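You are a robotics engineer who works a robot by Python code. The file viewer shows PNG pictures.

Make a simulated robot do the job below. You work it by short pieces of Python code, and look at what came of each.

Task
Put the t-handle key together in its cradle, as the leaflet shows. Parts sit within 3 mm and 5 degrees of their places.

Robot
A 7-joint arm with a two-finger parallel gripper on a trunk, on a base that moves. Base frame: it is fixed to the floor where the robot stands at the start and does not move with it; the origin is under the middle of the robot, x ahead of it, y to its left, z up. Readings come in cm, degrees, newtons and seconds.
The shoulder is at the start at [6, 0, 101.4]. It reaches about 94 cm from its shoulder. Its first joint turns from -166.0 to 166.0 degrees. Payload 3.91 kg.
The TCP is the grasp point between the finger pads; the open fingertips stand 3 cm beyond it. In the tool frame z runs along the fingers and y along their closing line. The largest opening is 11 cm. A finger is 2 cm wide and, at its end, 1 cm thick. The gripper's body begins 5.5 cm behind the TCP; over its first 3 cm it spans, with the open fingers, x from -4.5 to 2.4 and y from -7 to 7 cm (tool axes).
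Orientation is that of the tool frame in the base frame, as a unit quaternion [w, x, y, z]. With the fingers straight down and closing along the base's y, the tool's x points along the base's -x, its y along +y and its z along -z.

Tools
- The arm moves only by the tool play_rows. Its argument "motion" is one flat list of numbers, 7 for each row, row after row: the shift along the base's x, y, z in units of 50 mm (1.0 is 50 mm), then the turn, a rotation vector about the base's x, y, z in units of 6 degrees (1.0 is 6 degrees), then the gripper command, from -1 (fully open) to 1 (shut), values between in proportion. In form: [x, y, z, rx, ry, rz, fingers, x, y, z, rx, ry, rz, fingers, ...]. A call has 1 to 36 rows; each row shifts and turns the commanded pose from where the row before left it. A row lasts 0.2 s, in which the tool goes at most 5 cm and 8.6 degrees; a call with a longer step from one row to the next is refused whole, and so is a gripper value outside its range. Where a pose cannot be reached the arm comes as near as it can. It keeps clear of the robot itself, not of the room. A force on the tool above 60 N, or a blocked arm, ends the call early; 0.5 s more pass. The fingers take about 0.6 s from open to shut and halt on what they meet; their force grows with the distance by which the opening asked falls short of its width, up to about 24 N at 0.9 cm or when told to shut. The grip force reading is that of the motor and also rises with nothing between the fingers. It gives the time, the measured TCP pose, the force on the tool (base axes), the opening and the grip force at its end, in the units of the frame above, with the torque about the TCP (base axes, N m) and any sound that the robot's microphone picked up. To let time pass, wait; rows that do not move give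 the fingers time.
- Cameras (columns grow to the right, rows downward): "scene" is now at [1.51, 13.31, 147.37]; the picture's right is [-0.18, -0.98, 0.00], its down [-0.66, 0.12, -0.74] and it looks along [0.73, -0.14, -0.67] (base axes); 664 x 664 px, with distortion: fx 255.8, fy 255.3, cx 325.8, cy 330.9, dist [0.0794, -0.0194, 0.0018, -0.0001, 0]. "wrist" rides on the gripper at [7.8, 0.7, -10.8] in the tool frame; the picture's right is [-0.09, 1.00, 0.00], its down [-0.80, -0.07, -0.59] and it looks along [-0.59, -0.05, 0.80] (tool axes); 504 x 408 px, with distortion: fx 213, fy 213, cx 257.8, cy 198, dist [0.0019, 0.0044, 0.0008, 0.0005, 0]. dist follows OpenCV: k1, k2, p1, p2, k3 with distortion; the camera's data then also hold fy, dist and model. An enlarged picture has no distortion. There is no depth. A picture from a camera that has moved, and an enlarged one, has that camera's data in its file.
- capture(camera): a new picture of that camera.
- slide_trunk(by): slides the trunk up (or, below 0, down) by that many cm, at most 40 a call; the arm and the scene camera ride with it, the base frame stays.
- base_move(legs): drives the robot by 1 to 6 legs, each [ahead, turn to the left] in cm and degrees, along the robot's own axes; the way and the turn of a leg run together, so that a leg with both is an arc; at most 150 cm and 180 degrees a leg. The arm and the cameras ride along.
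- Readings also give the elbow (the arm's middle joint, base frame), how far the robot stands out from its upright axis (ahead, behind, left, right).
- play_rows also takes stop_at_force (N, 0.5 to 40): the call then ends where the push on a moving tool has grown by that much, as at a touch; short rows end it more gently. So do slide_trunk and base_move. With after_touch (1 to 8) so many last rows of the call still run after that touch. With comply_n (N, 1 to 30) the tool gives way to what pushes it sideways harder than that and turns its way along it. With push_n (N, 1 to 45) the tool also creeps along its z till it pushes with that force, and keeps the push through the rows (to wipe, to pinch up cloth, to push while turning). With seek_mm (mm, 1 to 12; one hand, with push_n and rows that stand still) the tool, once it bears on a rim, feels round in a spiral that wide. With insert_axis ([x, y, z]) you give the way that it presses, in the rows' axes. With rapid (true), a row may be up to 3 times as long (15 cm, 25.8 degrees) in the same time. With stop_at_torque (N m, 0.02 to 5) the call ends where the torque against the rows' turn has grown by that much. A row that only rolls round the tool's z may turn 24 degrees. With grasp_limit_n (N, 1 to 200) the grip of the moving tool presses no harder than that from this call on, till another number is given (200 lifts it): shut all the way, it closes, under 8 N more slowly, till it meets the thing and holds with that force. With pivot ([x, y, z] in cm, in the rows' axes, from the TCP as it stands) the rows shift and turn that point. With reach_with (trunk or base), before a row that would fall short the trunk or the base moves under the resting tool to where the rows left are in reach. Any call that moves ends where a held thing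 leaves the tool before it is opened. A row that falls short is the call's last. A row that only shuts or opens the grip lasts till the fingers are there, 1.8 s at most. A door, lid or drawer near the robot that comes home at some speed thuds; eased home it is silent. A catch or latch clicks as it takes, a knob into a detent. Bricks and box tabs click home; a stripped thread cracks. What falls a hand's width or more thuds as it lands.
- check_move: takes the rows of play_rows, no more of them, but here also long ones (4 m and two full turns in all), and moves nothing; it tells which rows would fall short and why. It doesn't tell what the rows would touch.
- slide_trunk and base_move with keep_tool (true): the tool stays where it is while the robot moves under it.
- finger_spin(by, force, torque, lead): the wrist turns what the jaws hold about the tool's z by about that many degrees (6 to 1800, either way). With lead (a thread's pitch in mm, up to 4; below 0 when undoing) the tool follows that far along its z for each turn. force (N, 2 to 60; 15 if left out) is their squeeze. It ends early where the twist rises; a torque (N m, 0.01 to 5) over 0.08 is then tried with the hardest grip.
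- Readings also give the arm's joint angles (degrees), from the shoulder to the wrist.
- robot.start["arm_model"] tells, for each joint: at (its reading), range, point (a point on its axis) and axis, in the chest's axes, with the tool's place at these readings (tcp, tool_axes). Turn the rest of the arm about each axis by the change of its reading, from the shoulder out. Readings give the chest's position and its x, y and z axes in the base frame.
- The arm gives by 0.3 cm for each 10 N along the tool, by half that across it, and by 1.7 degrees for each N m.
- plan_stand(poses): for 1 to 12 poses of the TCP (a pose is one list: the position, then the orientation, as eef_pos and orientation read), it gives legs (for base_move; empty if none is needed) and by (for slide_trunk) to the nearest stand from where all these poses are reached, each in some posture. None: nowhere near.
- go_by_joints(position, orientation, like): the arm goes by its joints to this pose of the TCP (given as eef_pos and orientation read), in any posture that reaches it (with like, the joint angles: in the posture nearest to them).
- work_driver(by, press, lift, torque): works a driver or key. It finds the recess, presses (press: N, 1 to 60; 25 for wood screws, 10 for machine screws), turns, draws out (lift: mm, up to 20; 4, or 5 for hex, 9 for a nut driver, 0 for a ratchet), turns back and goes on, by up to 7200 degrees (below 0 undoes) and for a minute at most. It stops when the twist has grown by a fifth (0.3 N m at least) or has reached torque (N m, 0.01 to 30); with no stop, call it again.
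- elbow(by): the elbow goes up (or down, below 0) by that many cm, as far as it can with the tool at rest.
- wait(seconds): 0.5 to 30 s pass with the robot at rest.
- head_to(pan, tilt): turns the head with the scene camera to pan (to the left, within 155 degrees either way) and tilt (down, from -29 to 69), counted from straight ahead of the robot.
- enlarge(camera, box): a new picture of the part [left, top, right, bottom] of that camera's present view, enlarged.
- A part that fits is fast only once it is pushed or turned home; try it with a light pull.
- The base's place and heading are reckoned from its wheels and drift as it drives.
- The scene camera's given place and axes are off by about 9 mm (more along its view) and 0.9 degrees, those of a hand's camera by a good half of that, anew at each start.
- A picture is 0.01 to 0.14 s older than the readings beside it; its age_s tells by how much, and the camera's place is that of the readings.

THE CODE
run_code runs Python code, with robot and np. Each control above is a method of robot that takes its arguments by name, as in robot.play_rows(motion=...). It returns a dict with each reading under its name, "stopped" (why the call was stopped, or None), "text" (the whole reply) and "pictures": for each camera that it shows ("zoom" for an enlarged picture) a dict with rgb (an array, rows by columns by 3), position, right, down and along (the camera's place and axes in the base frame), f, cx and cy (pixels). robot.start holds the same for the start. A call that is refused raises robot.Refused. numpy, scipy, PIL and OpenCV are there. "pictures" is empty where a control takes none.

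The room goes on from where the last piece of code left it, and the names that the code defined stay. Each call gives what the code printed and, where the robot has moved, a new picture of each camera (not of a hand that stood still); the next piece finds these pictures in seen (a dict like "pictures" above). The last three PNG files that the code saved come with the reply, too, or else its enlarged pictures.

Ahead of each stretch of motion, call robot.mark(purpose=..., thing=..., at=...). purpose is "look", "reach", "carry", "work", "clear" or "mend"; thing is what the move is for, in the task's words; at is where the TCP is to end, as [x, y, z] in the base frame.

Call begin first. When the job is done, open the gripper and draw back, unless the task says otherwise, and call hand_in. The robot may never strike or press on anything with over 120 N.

Request:
begin()

```text
The code runs in /workdir/runs/start0.
time_s: 0.0
eef_pos: [42.07, -19.81, 102.18]
orientation: [0.0, 0.0, 1.0, 0.0]
force: [0.4, -0.4, -0.1]
wrist_torque: [-0.02, 0.0, 0.02]
grip_width: 11.0
finger_force: 0.0
joint angles: [24.6, 9.0, -4.8, 113.6, 0.9, 57.4, -29.8]
elbow: [14.85, -4.36, 138.33]
trunk travel left (down, up): [-45.9, 15.1]
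robot x, y, heading: [0.12, -0.29, -0.3]
stands out: [47.8, 25.0, 25.8, 26.9]
chest position: [-0.11, 0.09, 101.35]
chest axes: [[1.0, 0.0, 0.0], [0.0, 1.0, 0.0], [0.0, 0.0, 1.0]]
head pan, tilt: [-10.5, 42.0]
at 0 s; pictures: scene, wrist
```

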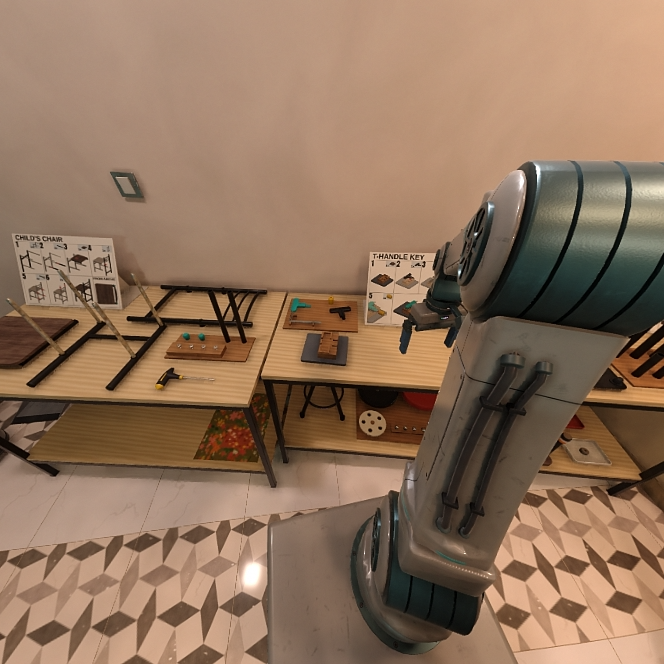

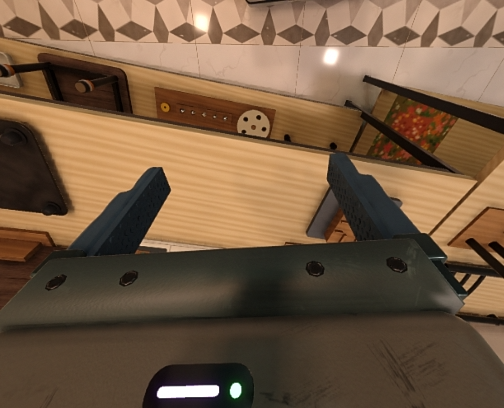

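```python
print(robot.start.keys())
print(robot.start['arm_model'])
from PIL import Image
def save(p,name):
    Image.fromarray(np.asarray(p['rgb']).astype(np.uint8)).save(name)
r=robot.enlarge(camera='scene',box=[355,240,455,340]); z1=r['pictures']['zoom']; save(z1,'a.png')
print({k:v for k,v in z1.items() if k!='rgb'}, z1['rgb'].shape)
r=robot.enlarge(camera='scene',box=[270,280,370,380]); z2=r['pictures']['zoom']; save(z2,'b.png')
print(r['text'])
```

```text
dict_keys(['stopped', 'text', 'time_s', 'eef_pos', 'orientation', 'force', 'wrist_torque', 'grip_width', 'finger_force', 'joint angles', 'elbow', 'trunk travel left (down, up)', 'robot x, y, heading', 'stands out', 'chest position', 'chest axes', 'head pan, tilt', 'pictures', 'arm_model'])
{'at': [24.56, 9.04, -4.81, 113.57, 0.9, 57.42, -29.79], 'range': [[-164.0, 164.0], [-84.0, 118.0], [-147.0, 147.0], [2.0, 147.0], [-164.0, 164.0], [-115.0, 115.0], [-172.0, 172.0]], 'point': [[6.0, 0.0, -15.99], [6.0, 0.0, 0.01], [7.63, -0.75, 11.26], [14.68, -4.32, 36.94], [24.66, -9.97, 34.1], [42.07, -19.93, 21.28], [42.07, -19.93, 14.28]], 'axis': [[0.0, 0.0, -1.0], [0.4156, 0.9095, 0.0], [0.1429, -0.0653, 0.9876], [0.4895, 0.8719, -0.0132], [0.7313, -0.4187, -0.5384], [0.4969, 0.8678, 0.0001], [0.0001, 0.0, -1.0]], 'slides': [False, False, False, False, False, False, False], 'tcp': [42.07, -19.93, 0.78], 'tool_axes': [[-1.0, 0.0, -0.0001], [0.0, 1.0, 0.0], [0.0001, 0.0, -1.0]]}
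{'position': array([  1.51,  13.31, 147.37]), 'right': array([-0.1821, -0.9833,  0.    ]), 'down': array([-0.6586,  0.1219, -0.7426]), 'along': array([ 0.7302, -0.1352, -0.6698]), 'f': 1708.9, 'cx': -188.5, 'cy': 603.2, 'age_s': 0.029} (664, 664, 3)
6.64 times; it has an f, cx and cy of its own
at 0 s; pictures: a.png, b.png
```

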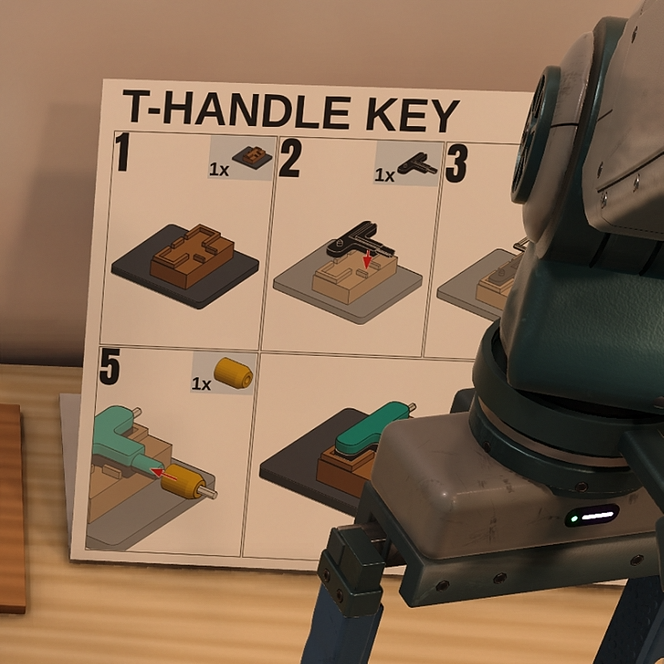

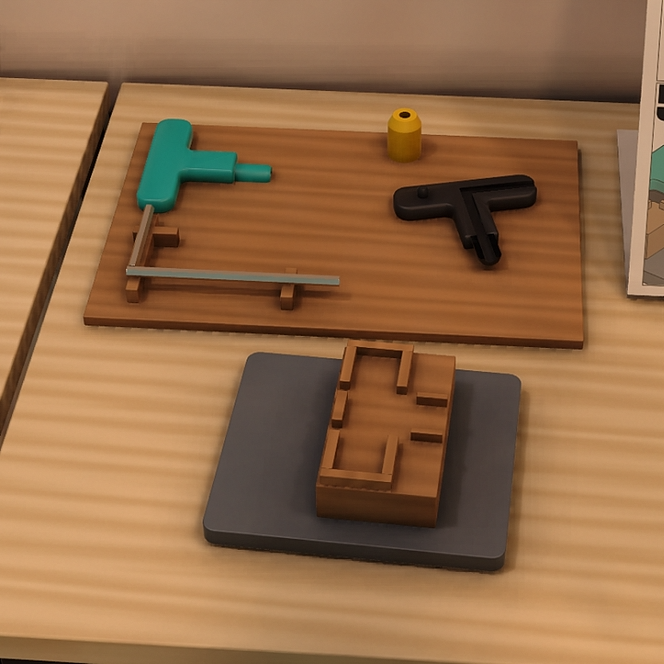

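```python
def zoom(cam,box,name=None):
    r=robot.enlarge(camera=cam,box=box); z=r['pictures']['zoom']
    if name: save(z,name)
    return z
za=zoom('scene',[367,257,425,297],'a.png')
zb=zoom('scene',[362,290,422,330],'b.png')
zc=zoom('wrist',[290,150,490,350],'c.png')
for k,p in robot.start['pictures'].items(): print(k,{k:v for k,v in p.items() if k!='rgb'})
```

```text
scene {'position': array([  1.51,  13.31, 147.37]), 'right': array([-0.1821, -0.9833,  0.    ]), 'down': array([-0.6586,  0.1219, -0.7426]), 'along': array([ 0.7302, -0.1352, -0.6698]), 'f': 255.8, 'cx': 325.8, 'cy': 330.9, 'fy': 255.3, 'dist': array([ 0.0794, -0.0194,  0.0018, -0.0001,  0.    ]), 'model': 'radial', 'age_s': 0.029}
wrist {'position': array([ 34.36, -19.29, 113.04]), 'right': array([ 8.91e-02,  9.96e-01, -8.00e-04]), 'down': array([ 0.8008, -0.0712,  0.5947]), 'along': array([ 0.5923, -0.0536, -0.8039]), 'f': 213.0, 'cx': 257.8, 'cy': 198.0, 'fy': 213.0, 'dist': array([0.0019, 0.0044, 0.0008, 0.0005, 0.    ]), 'model': 'radial', 'age_s': 0.023}
at 0 s; pictures: a.png, b.png, c.png
```

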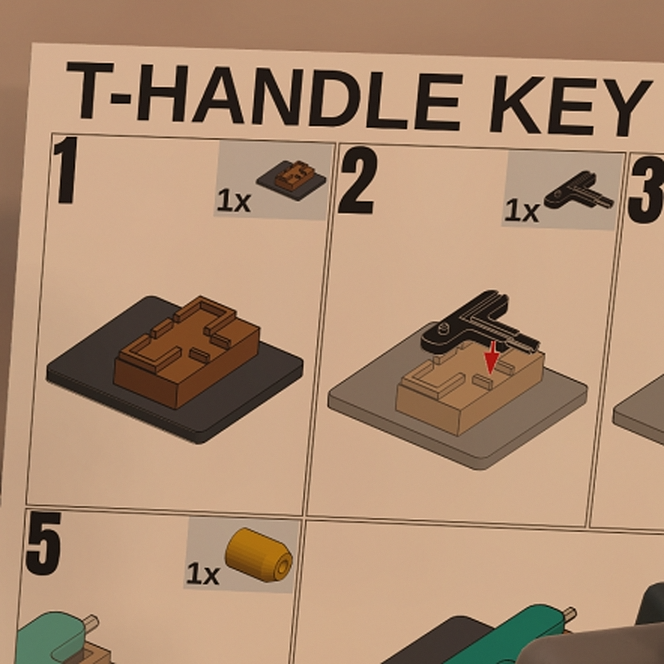

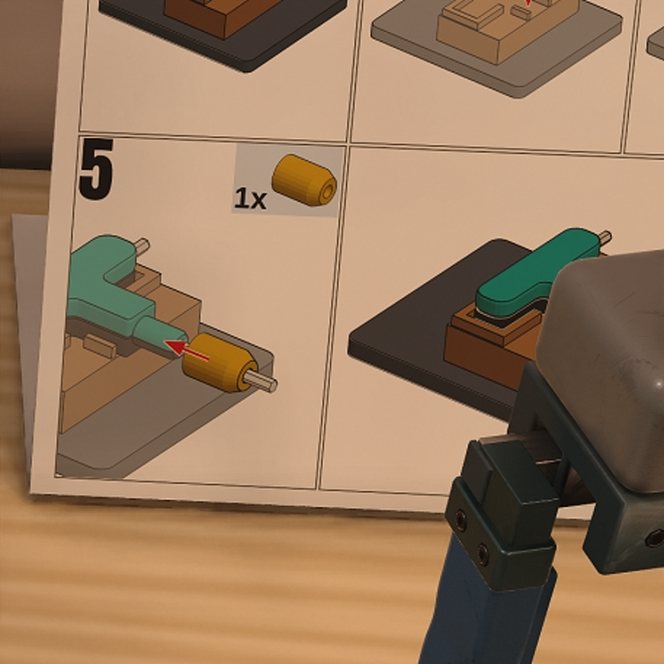

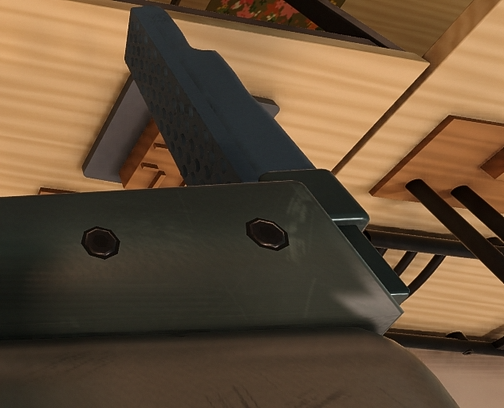

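```python
import cv2
from scipy.spatial.transform import Rotation as Rot
np.set_printoptions(precision=2,suppress=True,linewidth=150)
def ray(p,u,v):
    if 'dist' in p:
        K=np.array([[p['f'],0,p['cx']],[0,p.get('fy',p['f']),p['cy']],[0,0,1.]])
        x,y=cv2.undistortPoints(np.array([[[u,v]]],float),K,np.array(p['dist'],float))[0,0]
    else:
        x=(u-p['cx'])/p['f']; y=(v-p['cy'])/p['f']
    d=np.array(p['along'])+x*np.array(p['right'])+y*np.array(p['down'])
    return np.array(p['position'],float),d/np.linalg.norm(d)
def onz(p,u,v,z):
    o,d=ray(p,u,v); return o+d*(z-o[2])/d[2]
def tri(*obs):
    A=np.zeros((3,3));b=np.zeros(3);rs=[]
    for p,u,v in obs:
        o,d=ray(p,u,v);M=np.eye(3)-np.outer(d,d);A+=M;b+=M@o;rs.append((o,M))
    X=np.linalg.solve(A,b)
    return X,[float(np.linalg.norm(M@(X-o))) for o,M in rs]
def proj(p,X):
    X=np.atleast_2d(X)-np.array(p['position'])
    c=np.stack([X@p['right'],X@p['down'],X@p['along']],1)
    if 'dist' in p:
        K=np.array([[p['f'],0,p['cx']],[0,p.get('fy',p['f']),p['cy']],[0,0,1.]])
        return cv2.projectPoints(c,np.zeros(3),np.zeros(3),K,np.array(p['dist'],float))[0][:,0]
    return np.stack([p['cx']+p['f']*c[:,0]/c[:,2],p['cy']+p['f']*c[:,1]/c[:,2]],1)
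print(tri((z2,519,376),(zc,86,172)))
print(tri((z2,205,526),(zc,277,106)))
s0=robot.start['pictures']['scene'];w0=robot.start['pictures']['wrist']
print(tri((s0,262,376),(w0,476,181)))
```

```text
(array([76.01, -9.98, 74.09]), [0.1307156707600856, 0.13071567076006999])
(array([67.03, 10.77, 74.27]), [0.0818993353103761, 0.08189933531037893])
(array([62.82, 25.32, 73.44]), [0.23807050386260872, 0.23807050386262432])
at 0 s; pictures: none, as the robot has not moved
```

```python
pts={'plate NL':(205,526,74.2),'plate NR':(503,556,74.2),'plate FR':(520,377,74.2),'plate FL':(248,353,74.2),
'cradle NL bottom':(317,515,74.2),'cradle NR bottom':(436,527,74.2),
'cradle NL top':(317,485,76.9),'cradle NR top':(438,497,76.9),'cradle FR top':(456,357,76.9),
'board NL':(84,318,73.6),'board NR':(583,342,73.6),'board FR':(578,141,73.6),'board FL':(142,123,73.6),
'black L':(394,200,74.4),'black R':(536,185,74.4),'black tip':(489,262,74.4),
'green far':(177,121,74.4),'green near':(153,207,74.4),'green tip':(272,173,74.4),
'yellow':(404,153,73.6),'key corner':(130,270,75.5),'key long':(339,281,75.5),'key short':(150,207,75.5),
'table far L':(122,84,73),'table near':(300,651,73)}
for k,(u,v,z) in pts.items(): print(k,onz(z2,u,v,z))
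print('leaflet',onz(z1,70,560,73),onz(z1,640,608,73))
zd=zoom('scene',[325,296,357,328],'a.png')
ze=zoom('scene',[282,293,324,335],'b.png')
zf=zoom('scene',[310,328,346,364],'c.png')
```

```text
plate NL [67.21 10.77 74.2 ]
plate NR [61.91 -5.47 74.2 ]
plate FR [ 75.99 -10.02  74.2 ]
plate FL [81.3   6.45 74.2 ]
cradle NL bottom [66.87  4.33 74.2 ]
cradle NR bottom [64.72 -2.22 74.2 ]
cradle NL top [66.7  4.3 76.9]
cradle NR top [64.56 -2.23 76.9 ]
cradle FR top [75.68 -5.75 76.9 ]
board NL [87.29 16.55 73.6 ]
board NR [ 79.06 -15.03  73.6 ]
board FR [100.64 -20.75  73.6 ]
board FL [108.87  10.93  73.6 ]
black L [95.04 -5.7  74.4 ]
black R [ 94.92 -15.98  74.4 ]
black tip [ 87.14 -10.69  74.4 ]
green far [107.49   8.37  74.4 ]
green near [97.33 11.06 74.4 ]
green tip [99.76  2.3  74.4 ]
yellow [101.51  -7.73  73.6 ]
key corner [89.36 13.19 75.5 ]
key long [85.73 -0.2  75.5 ]
key short [95.92 11.3  75.5 ]
table far L [115.34  12.01  73.  ]
table near [58.36  6.66 73.  ]
leaflet [ 83.68 -19.48  73.  ] [ 72.36 -54.38  73.  ]
at 0 s; pictures: a.png, b.png, c.png
```

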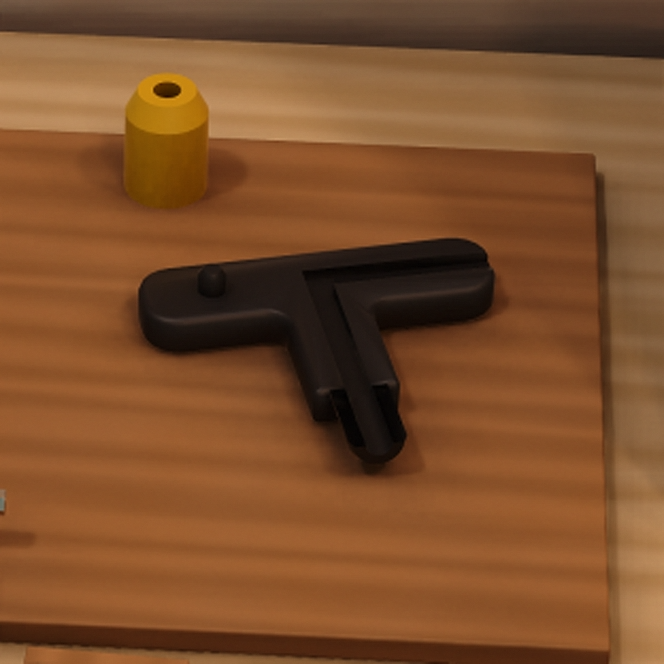

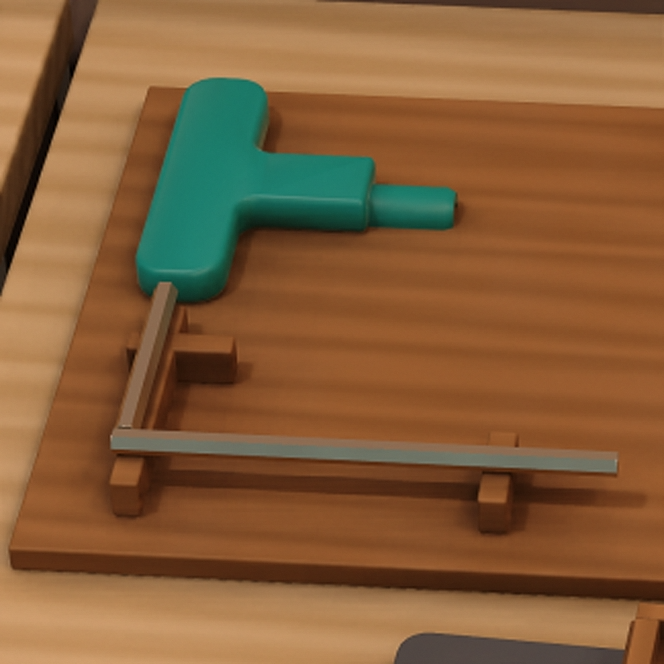

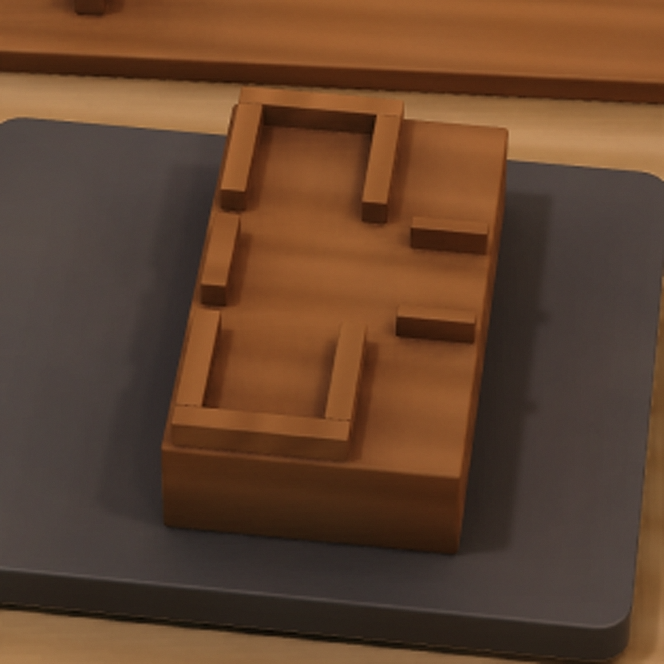

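```python
AM=robot.start['arm_model']
q_at=np.array(AM['at']);P_=np.array(AM['point']);A_=np.array(AM['axis']);A_/=np.linalg.norm(A_,axis=1)[:,None]
rng=np.array(AM['range'])
def fk(q):
    R=np.eye(3);t=np.zeros(3);pts=[]
    for i in range(7):
        pts.append(R@P_[i]+t)
        Ri=Rot.from_rotvec(A_[i]*np.radians(q[i]-q_at[i])).as_matrix()
        ti=P_[i]-Ri@P_[i]
        t=R@ti+t;R=R@Ri
    return R@np.array(AM['tcp'])+t,R@np.array(AM['tool_axes']).T,np.array(pts)
print(fk(np.zeros(7)))
def Rq(q): return Rot.from_quat([q[1],q[2],q[3],q[0]]).as_matrix()
def qR(R):
    x,y,z,w=Rot.from_matrix(R).as_quat(); return [float(w),float(x),float(y),float(z)]
def toolR(az,tilt=0):
    # az: azimuth of tool x (camera side); tilt>0: fingers point toward the camera side (camera rises)
    h=np.array([np.cos(np.radians(az)),np.sin(np.radians(az)),0]);up=np.array([0,0,1.])
    t=np.radians(tilt)
    x=np.cos(t)*h+np.sin(t)*up; z=np.sin(t)*h-np.cos(t)*up
    return np.stack([x,np.cross(z,x),z],1)
poses=[[92.5,-10.8,77.3]+qR(toolR(180)),[71,-1.5,80.5]+qR(toolR(253)),[87,4,78]+qR(toolR(255)),[101.5,7,77.5]+qR(toolR(253)),[101.5,7,87]+qR(toolR(253)),
[100.5,-7,77]+qR(toolR(298,50)),[67,-15,79.5]+qR(toolR(253,-40))]
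r=robot.plan_stand(poses=poses);print(r['text'])
print('wrist cam in scene',proj(s0,w0['position']))
for z in (0,10,20,30): print(z,onz(w0,250,3,z),onz(w0,320,0,z))
print('table edge',onz(s0,262,376,73),onz(s0,438,387,73),onz(w0,476,181,73),onz(w0,0,93,73))
print('legs',onz(s0,275,487,0),onz(s0,286,463,0),onz(w0,364,78,0),onz(w0,346,103,0))
zoom('wrist',[200,0,380,100],'a.png')
zoom('scene',[380,220,520,360],'b.png')
zoom('scene',[220,330,470,580],'c.png')
```

```text
(array([ 6. , -0. , 93.5]), array([[ 1.,  0., -0.],
       [-0.,  1.,  0.],
       [ 0., -0.,  1.]]), array([[  6.  ,   0.  , -15.99],
       [  6.  ,   0.  ,   0.01],
       [  6.  ,  -0.  ,  11.4 ],
       [  9.78,  -0.  ,  38.  ],
       [  6.  ,  -0.01,  49.2 ],
       [  6.  ,  -0.  ,  73.  ],
       [  6.  ,  -0.  ,  80.  ]]))
legs: [[0.0, 14.0], [30.92, 0.0], [0.0, -29.0]]
by: 0.0
wrist cam in scene [[458.05 330.43]]
0 [ 22.41 -21.42   0.  ] [24.06  5.86  0.  ]
10 [ 23.47 -21.23  10.  ] [24.97  3.63 10.  ]
20 [ 24.53 -21.04  20.  ] [25.88  1.41 20.  ]
30 [ 25.58 -20.85  30.  ] [26.79 -0.82 30.  ]
table edge [62.87 25.35 73.  ] [ 47.21 -34.43  73.  ] [63.43 26.01 73.  ] [ 37.85 -63.59  73.  ]
legs [51.27 30.12  0.  ] [61.42 24.03  0.  ] [52.82 28.53  0.  ] [63.12 21.93  0.  ]
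at 0 s; pictures: scene, wrist, a.png, b.png, c.png
```

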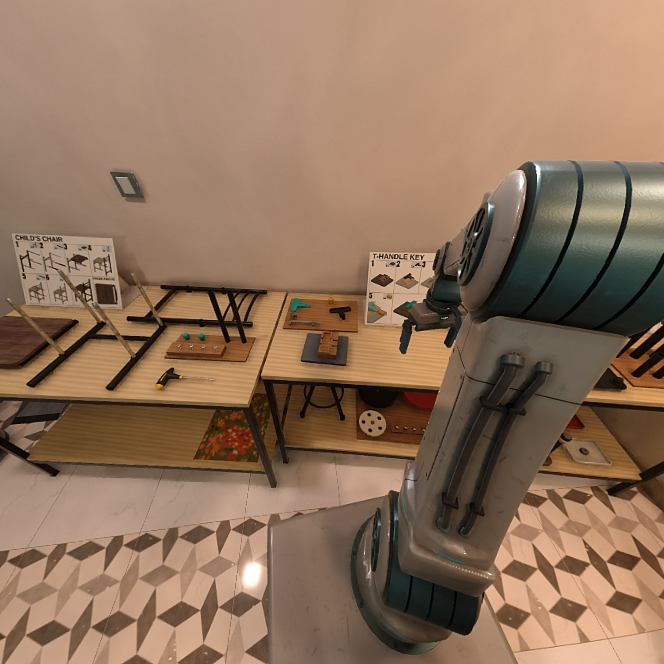

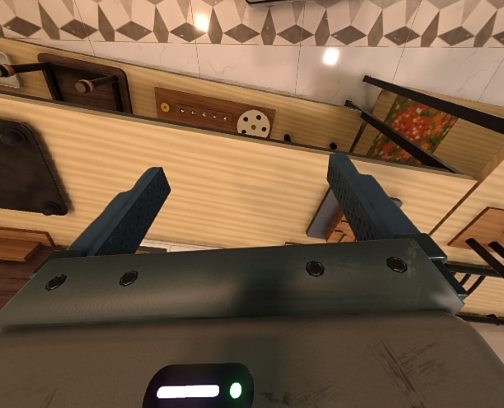

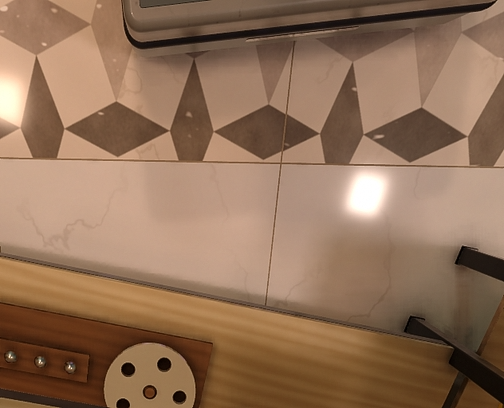

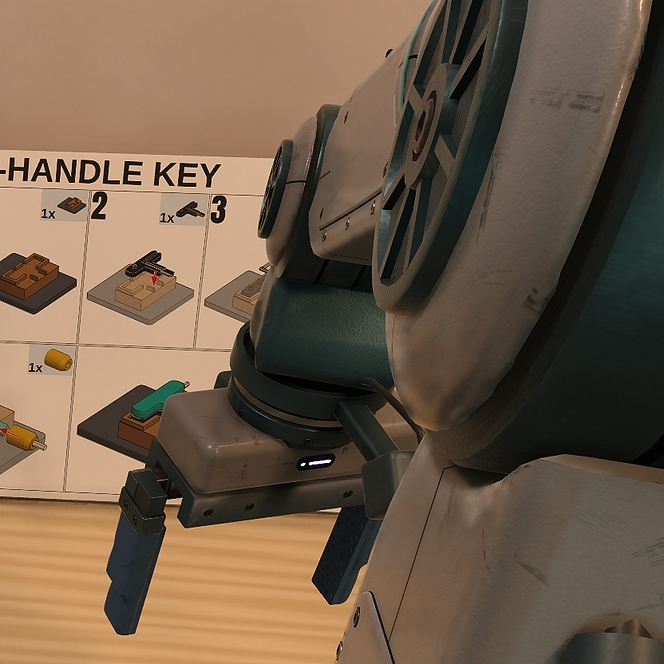

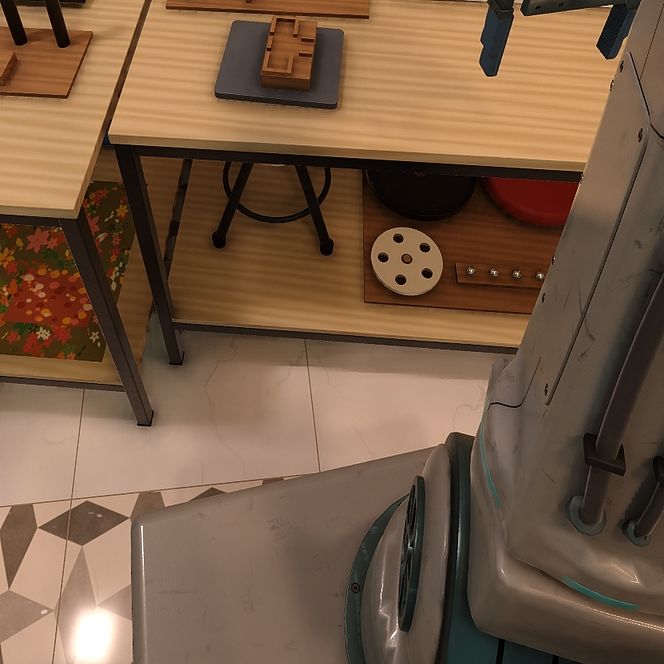

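```python
LOG=[]
def state(r):
    global cur
    if 'eef_pos' in r: cur=r
    return r
def brief(r):
    print({k:r[k] for k in ('stopped','time_s','eef_pos','orientation','force','wrist_torque','grip_width','finger_force','joint angles','robot x, y, heading','chest position') if k in r})
zc2=zoom('wrist',[150,90,330,190])
g=zc2['rgb']
av=np.array([np.cos(np.radians(-15.3)),np.sin(np.radians(-15.3)),0])
print('edge a',onz(w0,250,138,73)@av)
robot.mark(purpose='reach',thing='black handle half',at=[92.5,-10.8,77.5])
r=state(robot.base_move(legs=[[8,14],[11,0],[9,-29]]));print(r['text'])
print(r['pictures'].keys())
```

```text
edge a 53.43844861317988
time_s: 3.6
eef_pos: [63.2, -26.46, 102.16]
orientation: [0.0, 0.131, 0.991, 0.0]
force: [0.4, -0.8, -0.2]
wrist_torque: [-0.01, -0.03, -0.03]
grip_width: 11.0
finger_force: 0.0
joint angles: [24.6, 9.1, -4.8, 113.5, 0.9, 57.5, -29.8]
elbow: [40.58, -4.65, 138.12]
trunk travel left (down, up): [-45.9, 15.1]
robot x, y, heading: [27.55, 3.72, -14.8]
stands out: [47.8, 25.5, 25.8, 26.9]
chest position: [27.62, 3.59, 101.38]
chest axes: [[0.9663, -0.2575, -0.0001], [0.2575, 0.9663, 0.0], [0.0001, 0.0, 1.0]]
head pan, tilt: [-10.5, 42.0]
dict_keys([])
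at 4 s; pictures: scene, wrist, 015_zoom.png
```

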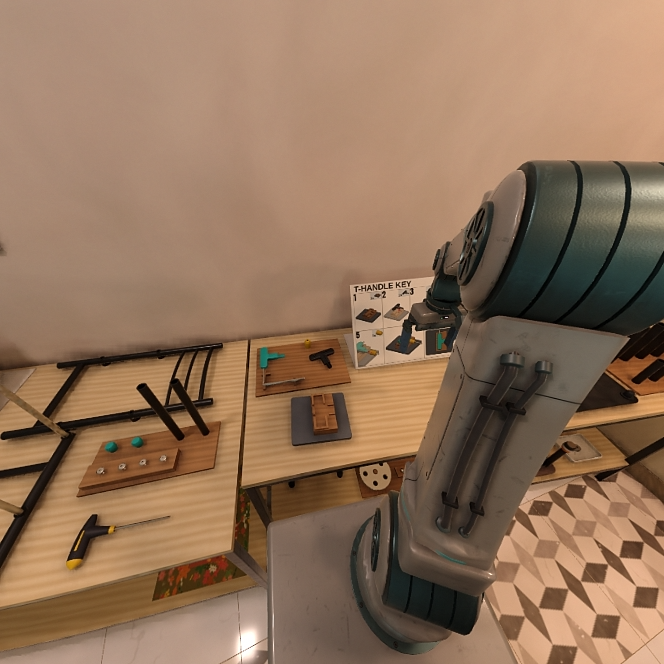

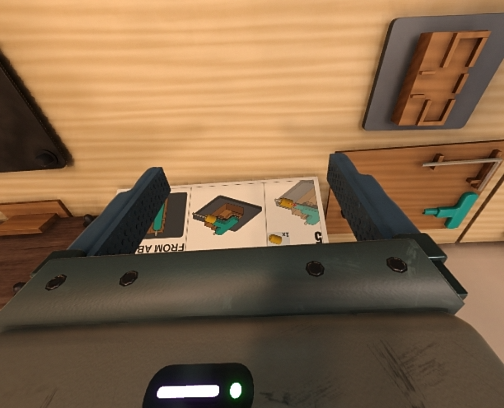

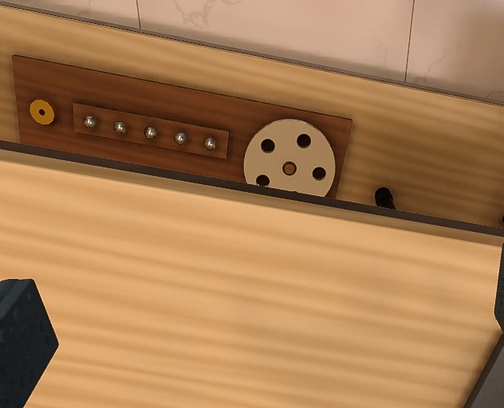

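```python
s1=seen['scene'];w1=seen['wrist'];st1=cur
zl=zoom('wrist',[130,170,230,250]); Image.fromarray(zl['rgb'][::-1,::-1]).resize((1008,816),Image.LANCZOS).save('a.png')
zl=zoom('wrist',[185,170,285,250]); Image.fromarray(zl['rgb'][::-1,::-1]).resize((1008,816),Image.LANCZOS).save('b.png')
zoom('scene',[345,270,455,380],'c.png')
```

```text
at 4 s; pictures: a.png, b.png, c.png
```

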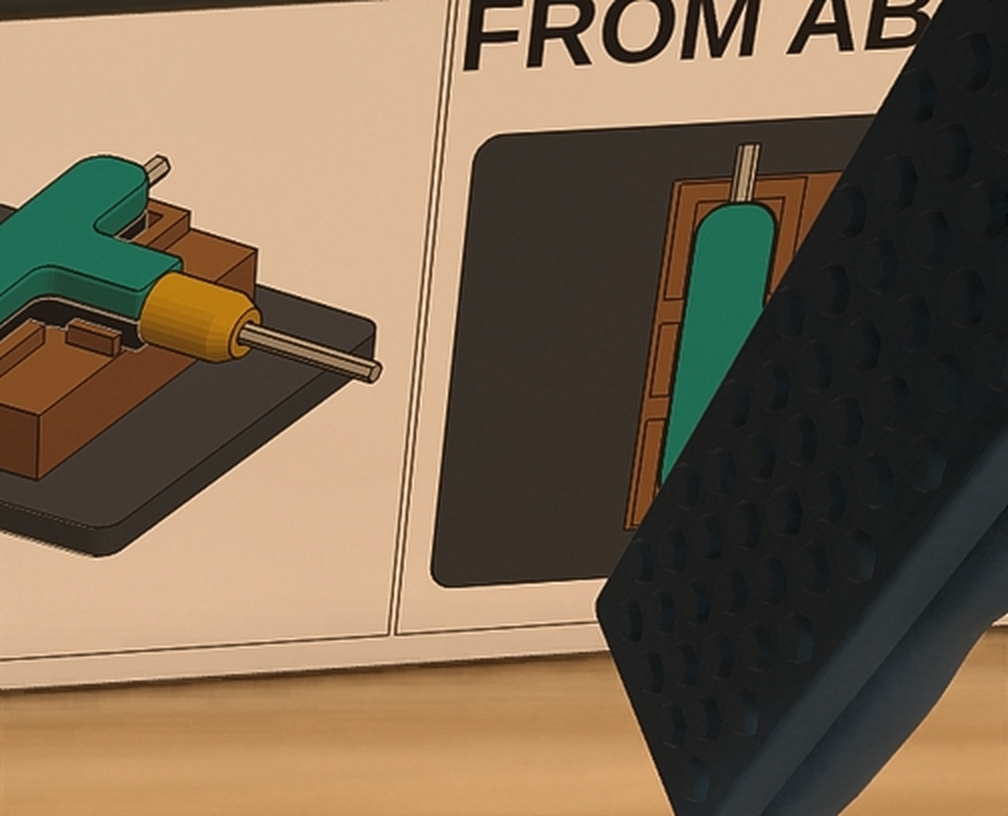

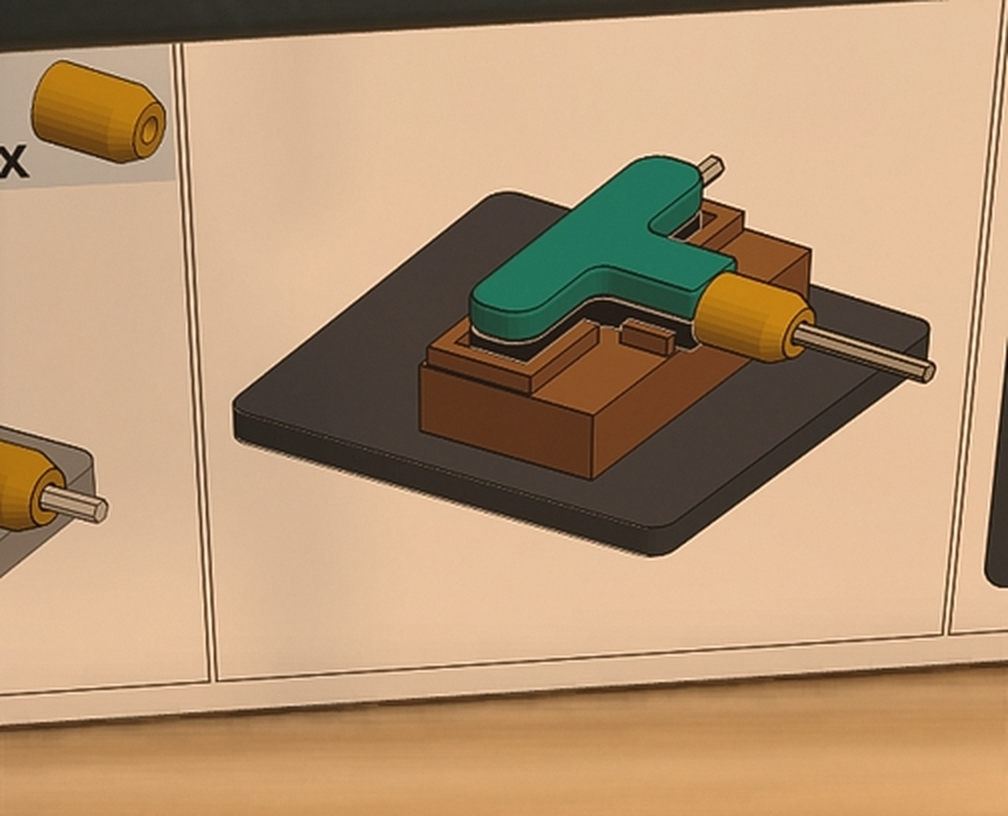

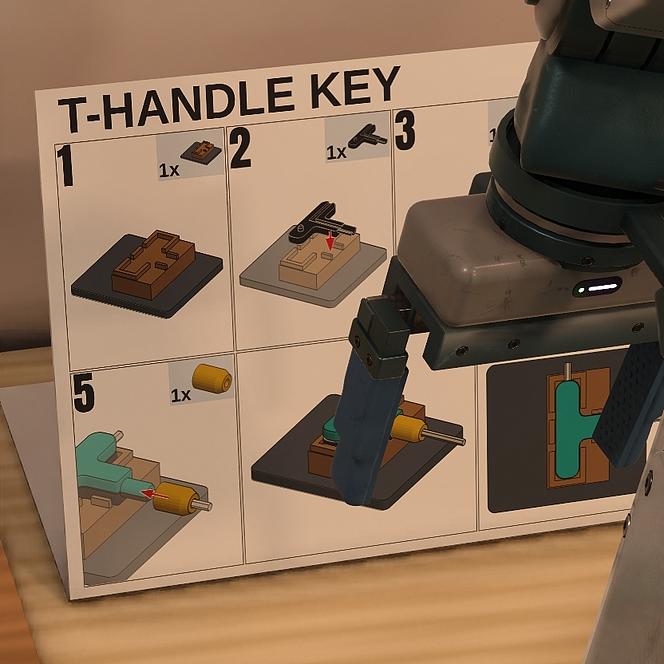

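```python
def big(z,name,k=2):
    im=Image.fromarray(z['rgb']); im.resize((im.width*k,im.height*k),Image.LANCZOS).save(name)
s1a=zoom('scene',[248,305,358,415]);big(s1a,'a.png')
s1b=zoom('scene',[285,380,360,455]);big(s1b,'b.png')
w1a=zoom('wrist',[354,10,504,135]);big(w1a,'c.png');print(w1a['rgb'].shape)
```

```text
(408, 504, 3)
at 4 s; pictures: a.png, b.png, c.png
```

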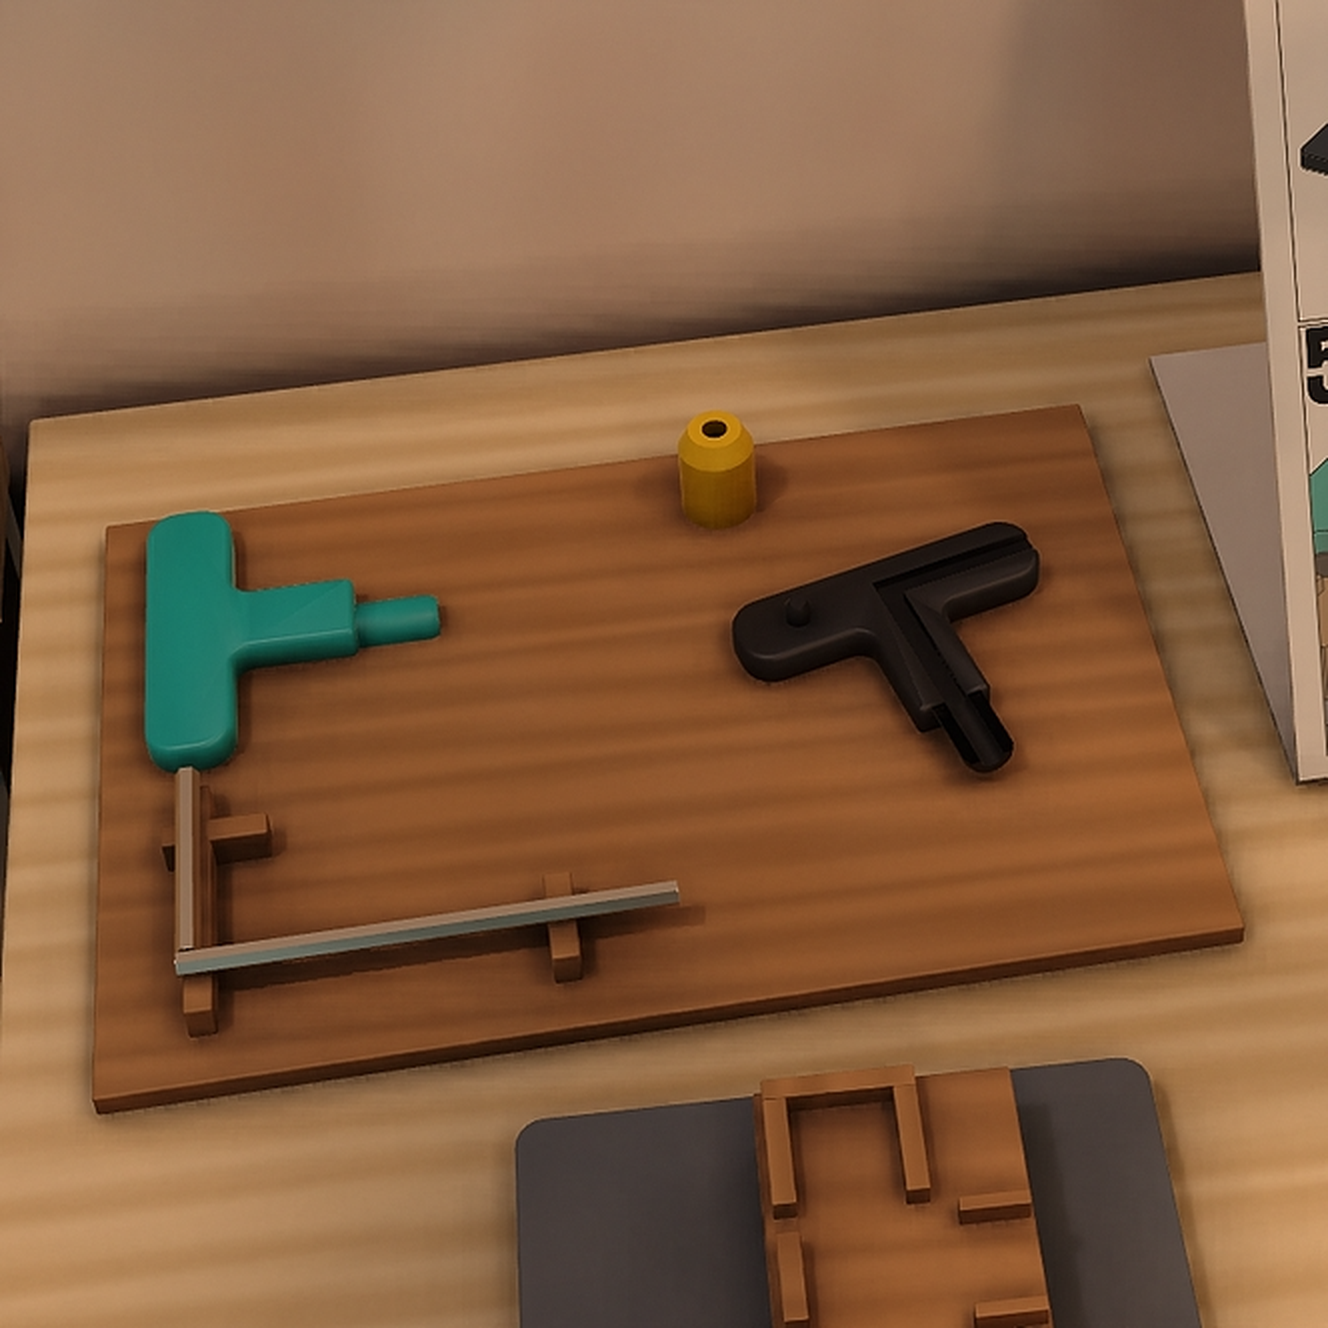

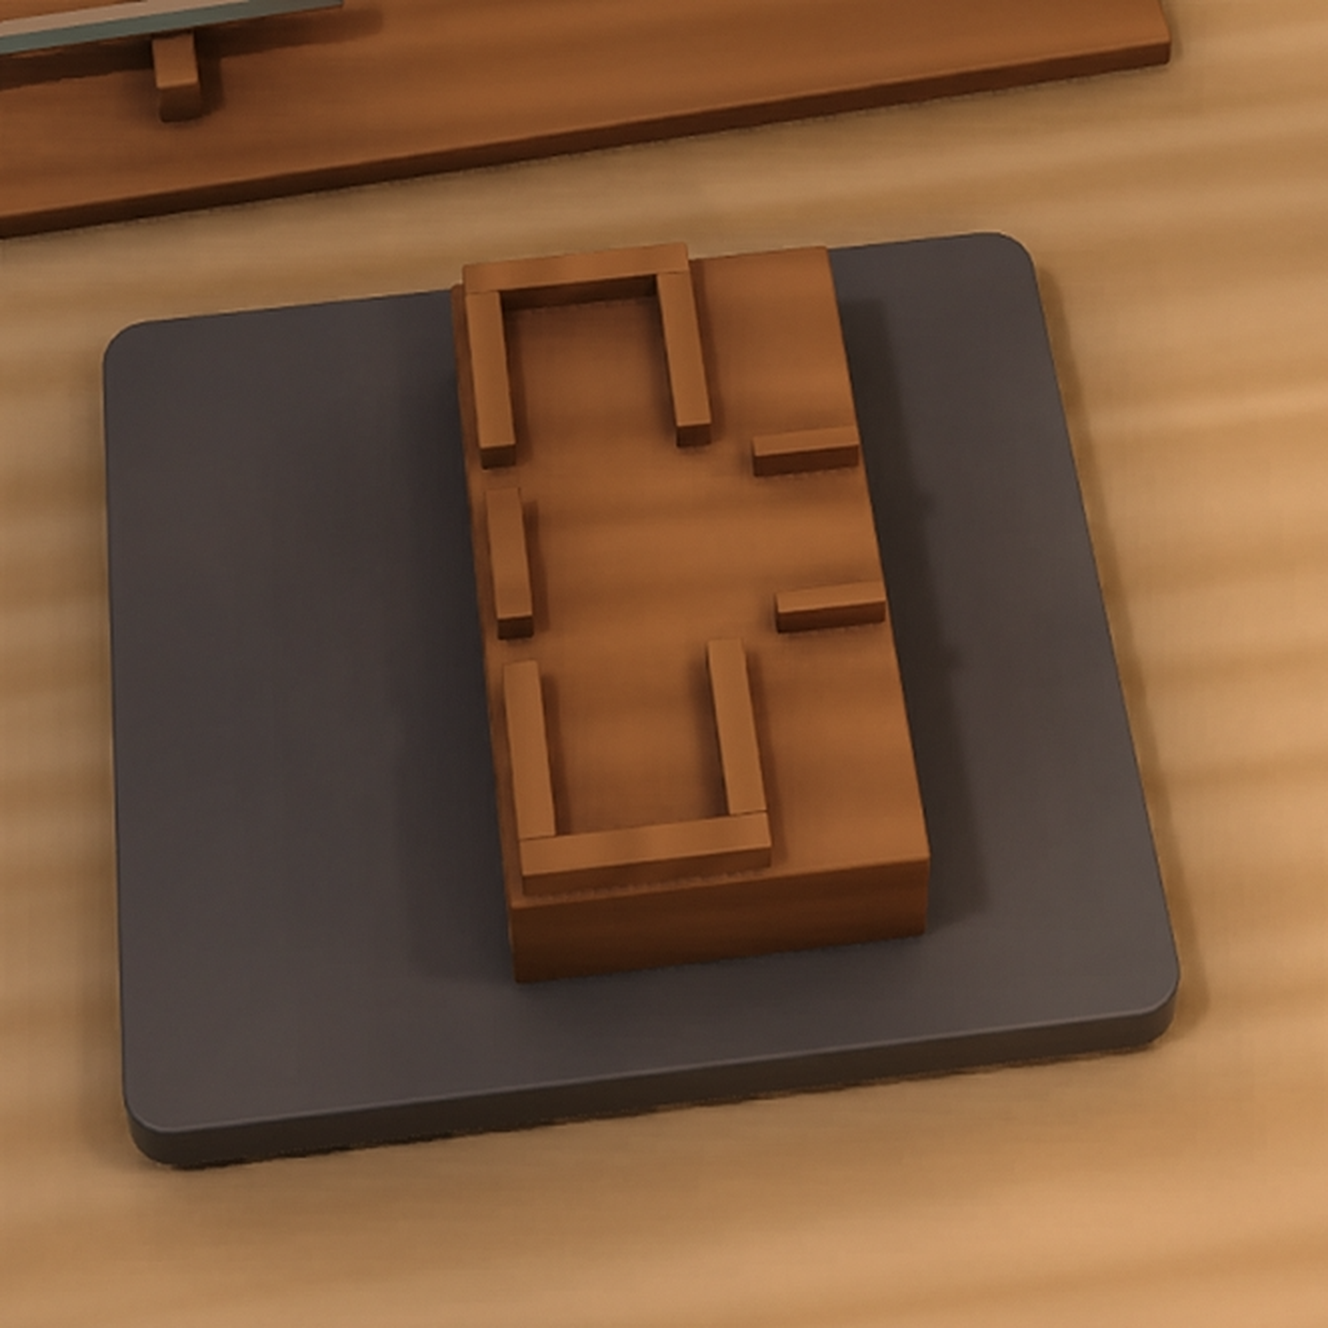

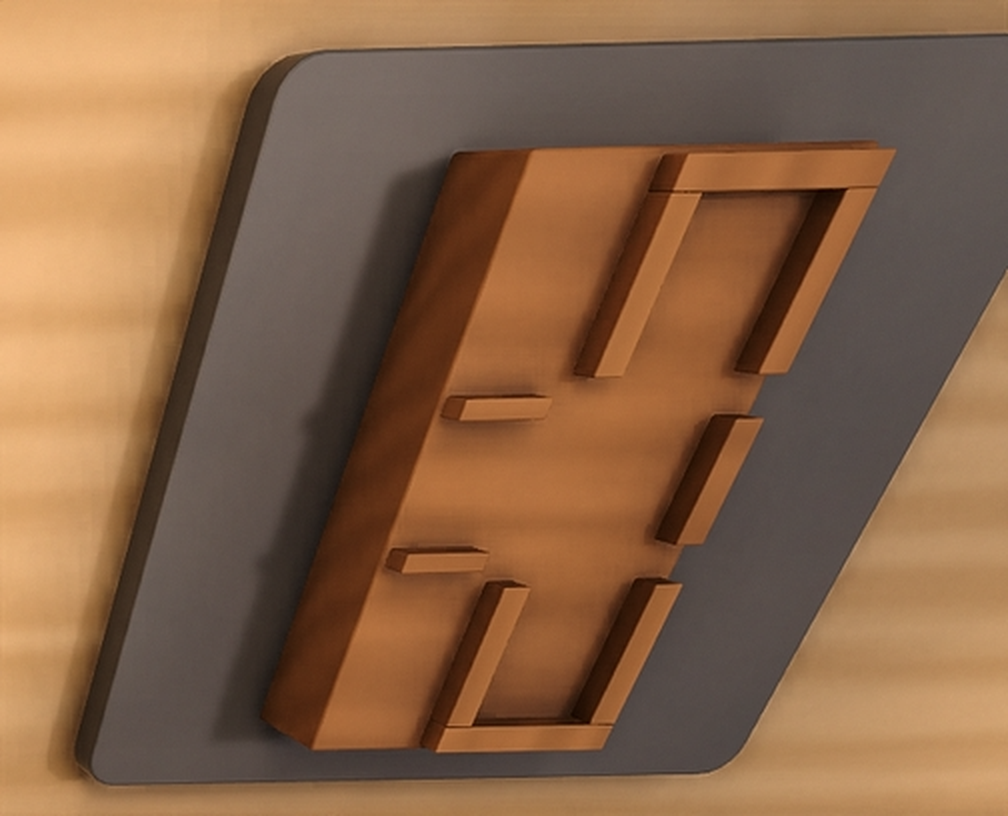

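```python
def K(u,v,k=2): return ((u+.5)/k-.5,(v+.5)/k-.5)
CR={'blkNR':((930,857),(531,149)),'blkFR':((826,247),(312,749)),'blkNRb':((923,934),(454,153)),
'wNR':((771,846),(686,155)),'wNL':((522,873),(896,149)),'wFR':((686,242),(436,751)),'wFL':((463,266),(604,750)),
'iNL':((555,835),(848,187)),'iNR':((730,816),(701,191)),'iFL':((499,291),(590,723)),'iFR':((657,274),(473,726)),
's1':((885,604),(466,398)),'s2':((857,426),(401,573))}
for k,(a,b) in CR.items(): print(k,*tri((s1b,*K(*a)),(w1a,*K(*b))))
w1b=zoom('wrist',[354,125,504,247]);big(w1b,'a.png')
w1c=zoom('wrist',[95,155,215,252]);big(w1c,'b.png')
w1d=zoom('wrist',[305,140,425,237]);big(w1d,'c.png')
```

```text
blkNR [63.11 -2.34 78.11] [0.2778890423963247, 0.27788904239634954]
blkFR [74.42 -6.01 77.75] [0.19163226847610548, 0.19163226847611342]
blkNRb [63.12 -2.31 75.55] [0.273653333387743, 0.27365333338772574]
wNR [64.07  0.06 78.82] [0.2448552990974648, 0.2448552990974687]
wNL [65.33  3.83 78.88] [0.23386236860909815, 0.23386236860908446]
wFR [75.1  -3.54 78.55] [0.190824995694382, 0.1908249956943874]
wFL [76.36  0.26 78.64] [0.1281096093390602, 0.12810960933907697]
iNL [65.7   3.1  78.87] [0.2316489931147876, 0.23164899311480272]
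iNR [64.8   0.43 78.82] [0.24337828327011995, 0.24337828327011096]
iFL [75.58 -0.12 78.61] [0.1689234625403663, 0.16892346254034846]
iFR [74.7  -2.78 78.61] [0.17534710217072227, 0.17534710217071237]
s1 [67.15 -3.53 78.66] [0.24465224330272395, 0.24465224330270627]
s2 [70.41 -4.62 78.61] [0.21316713004288393, 0.21316713004288843]
at 4 s; pictures: a.png, b.png, c.png
```

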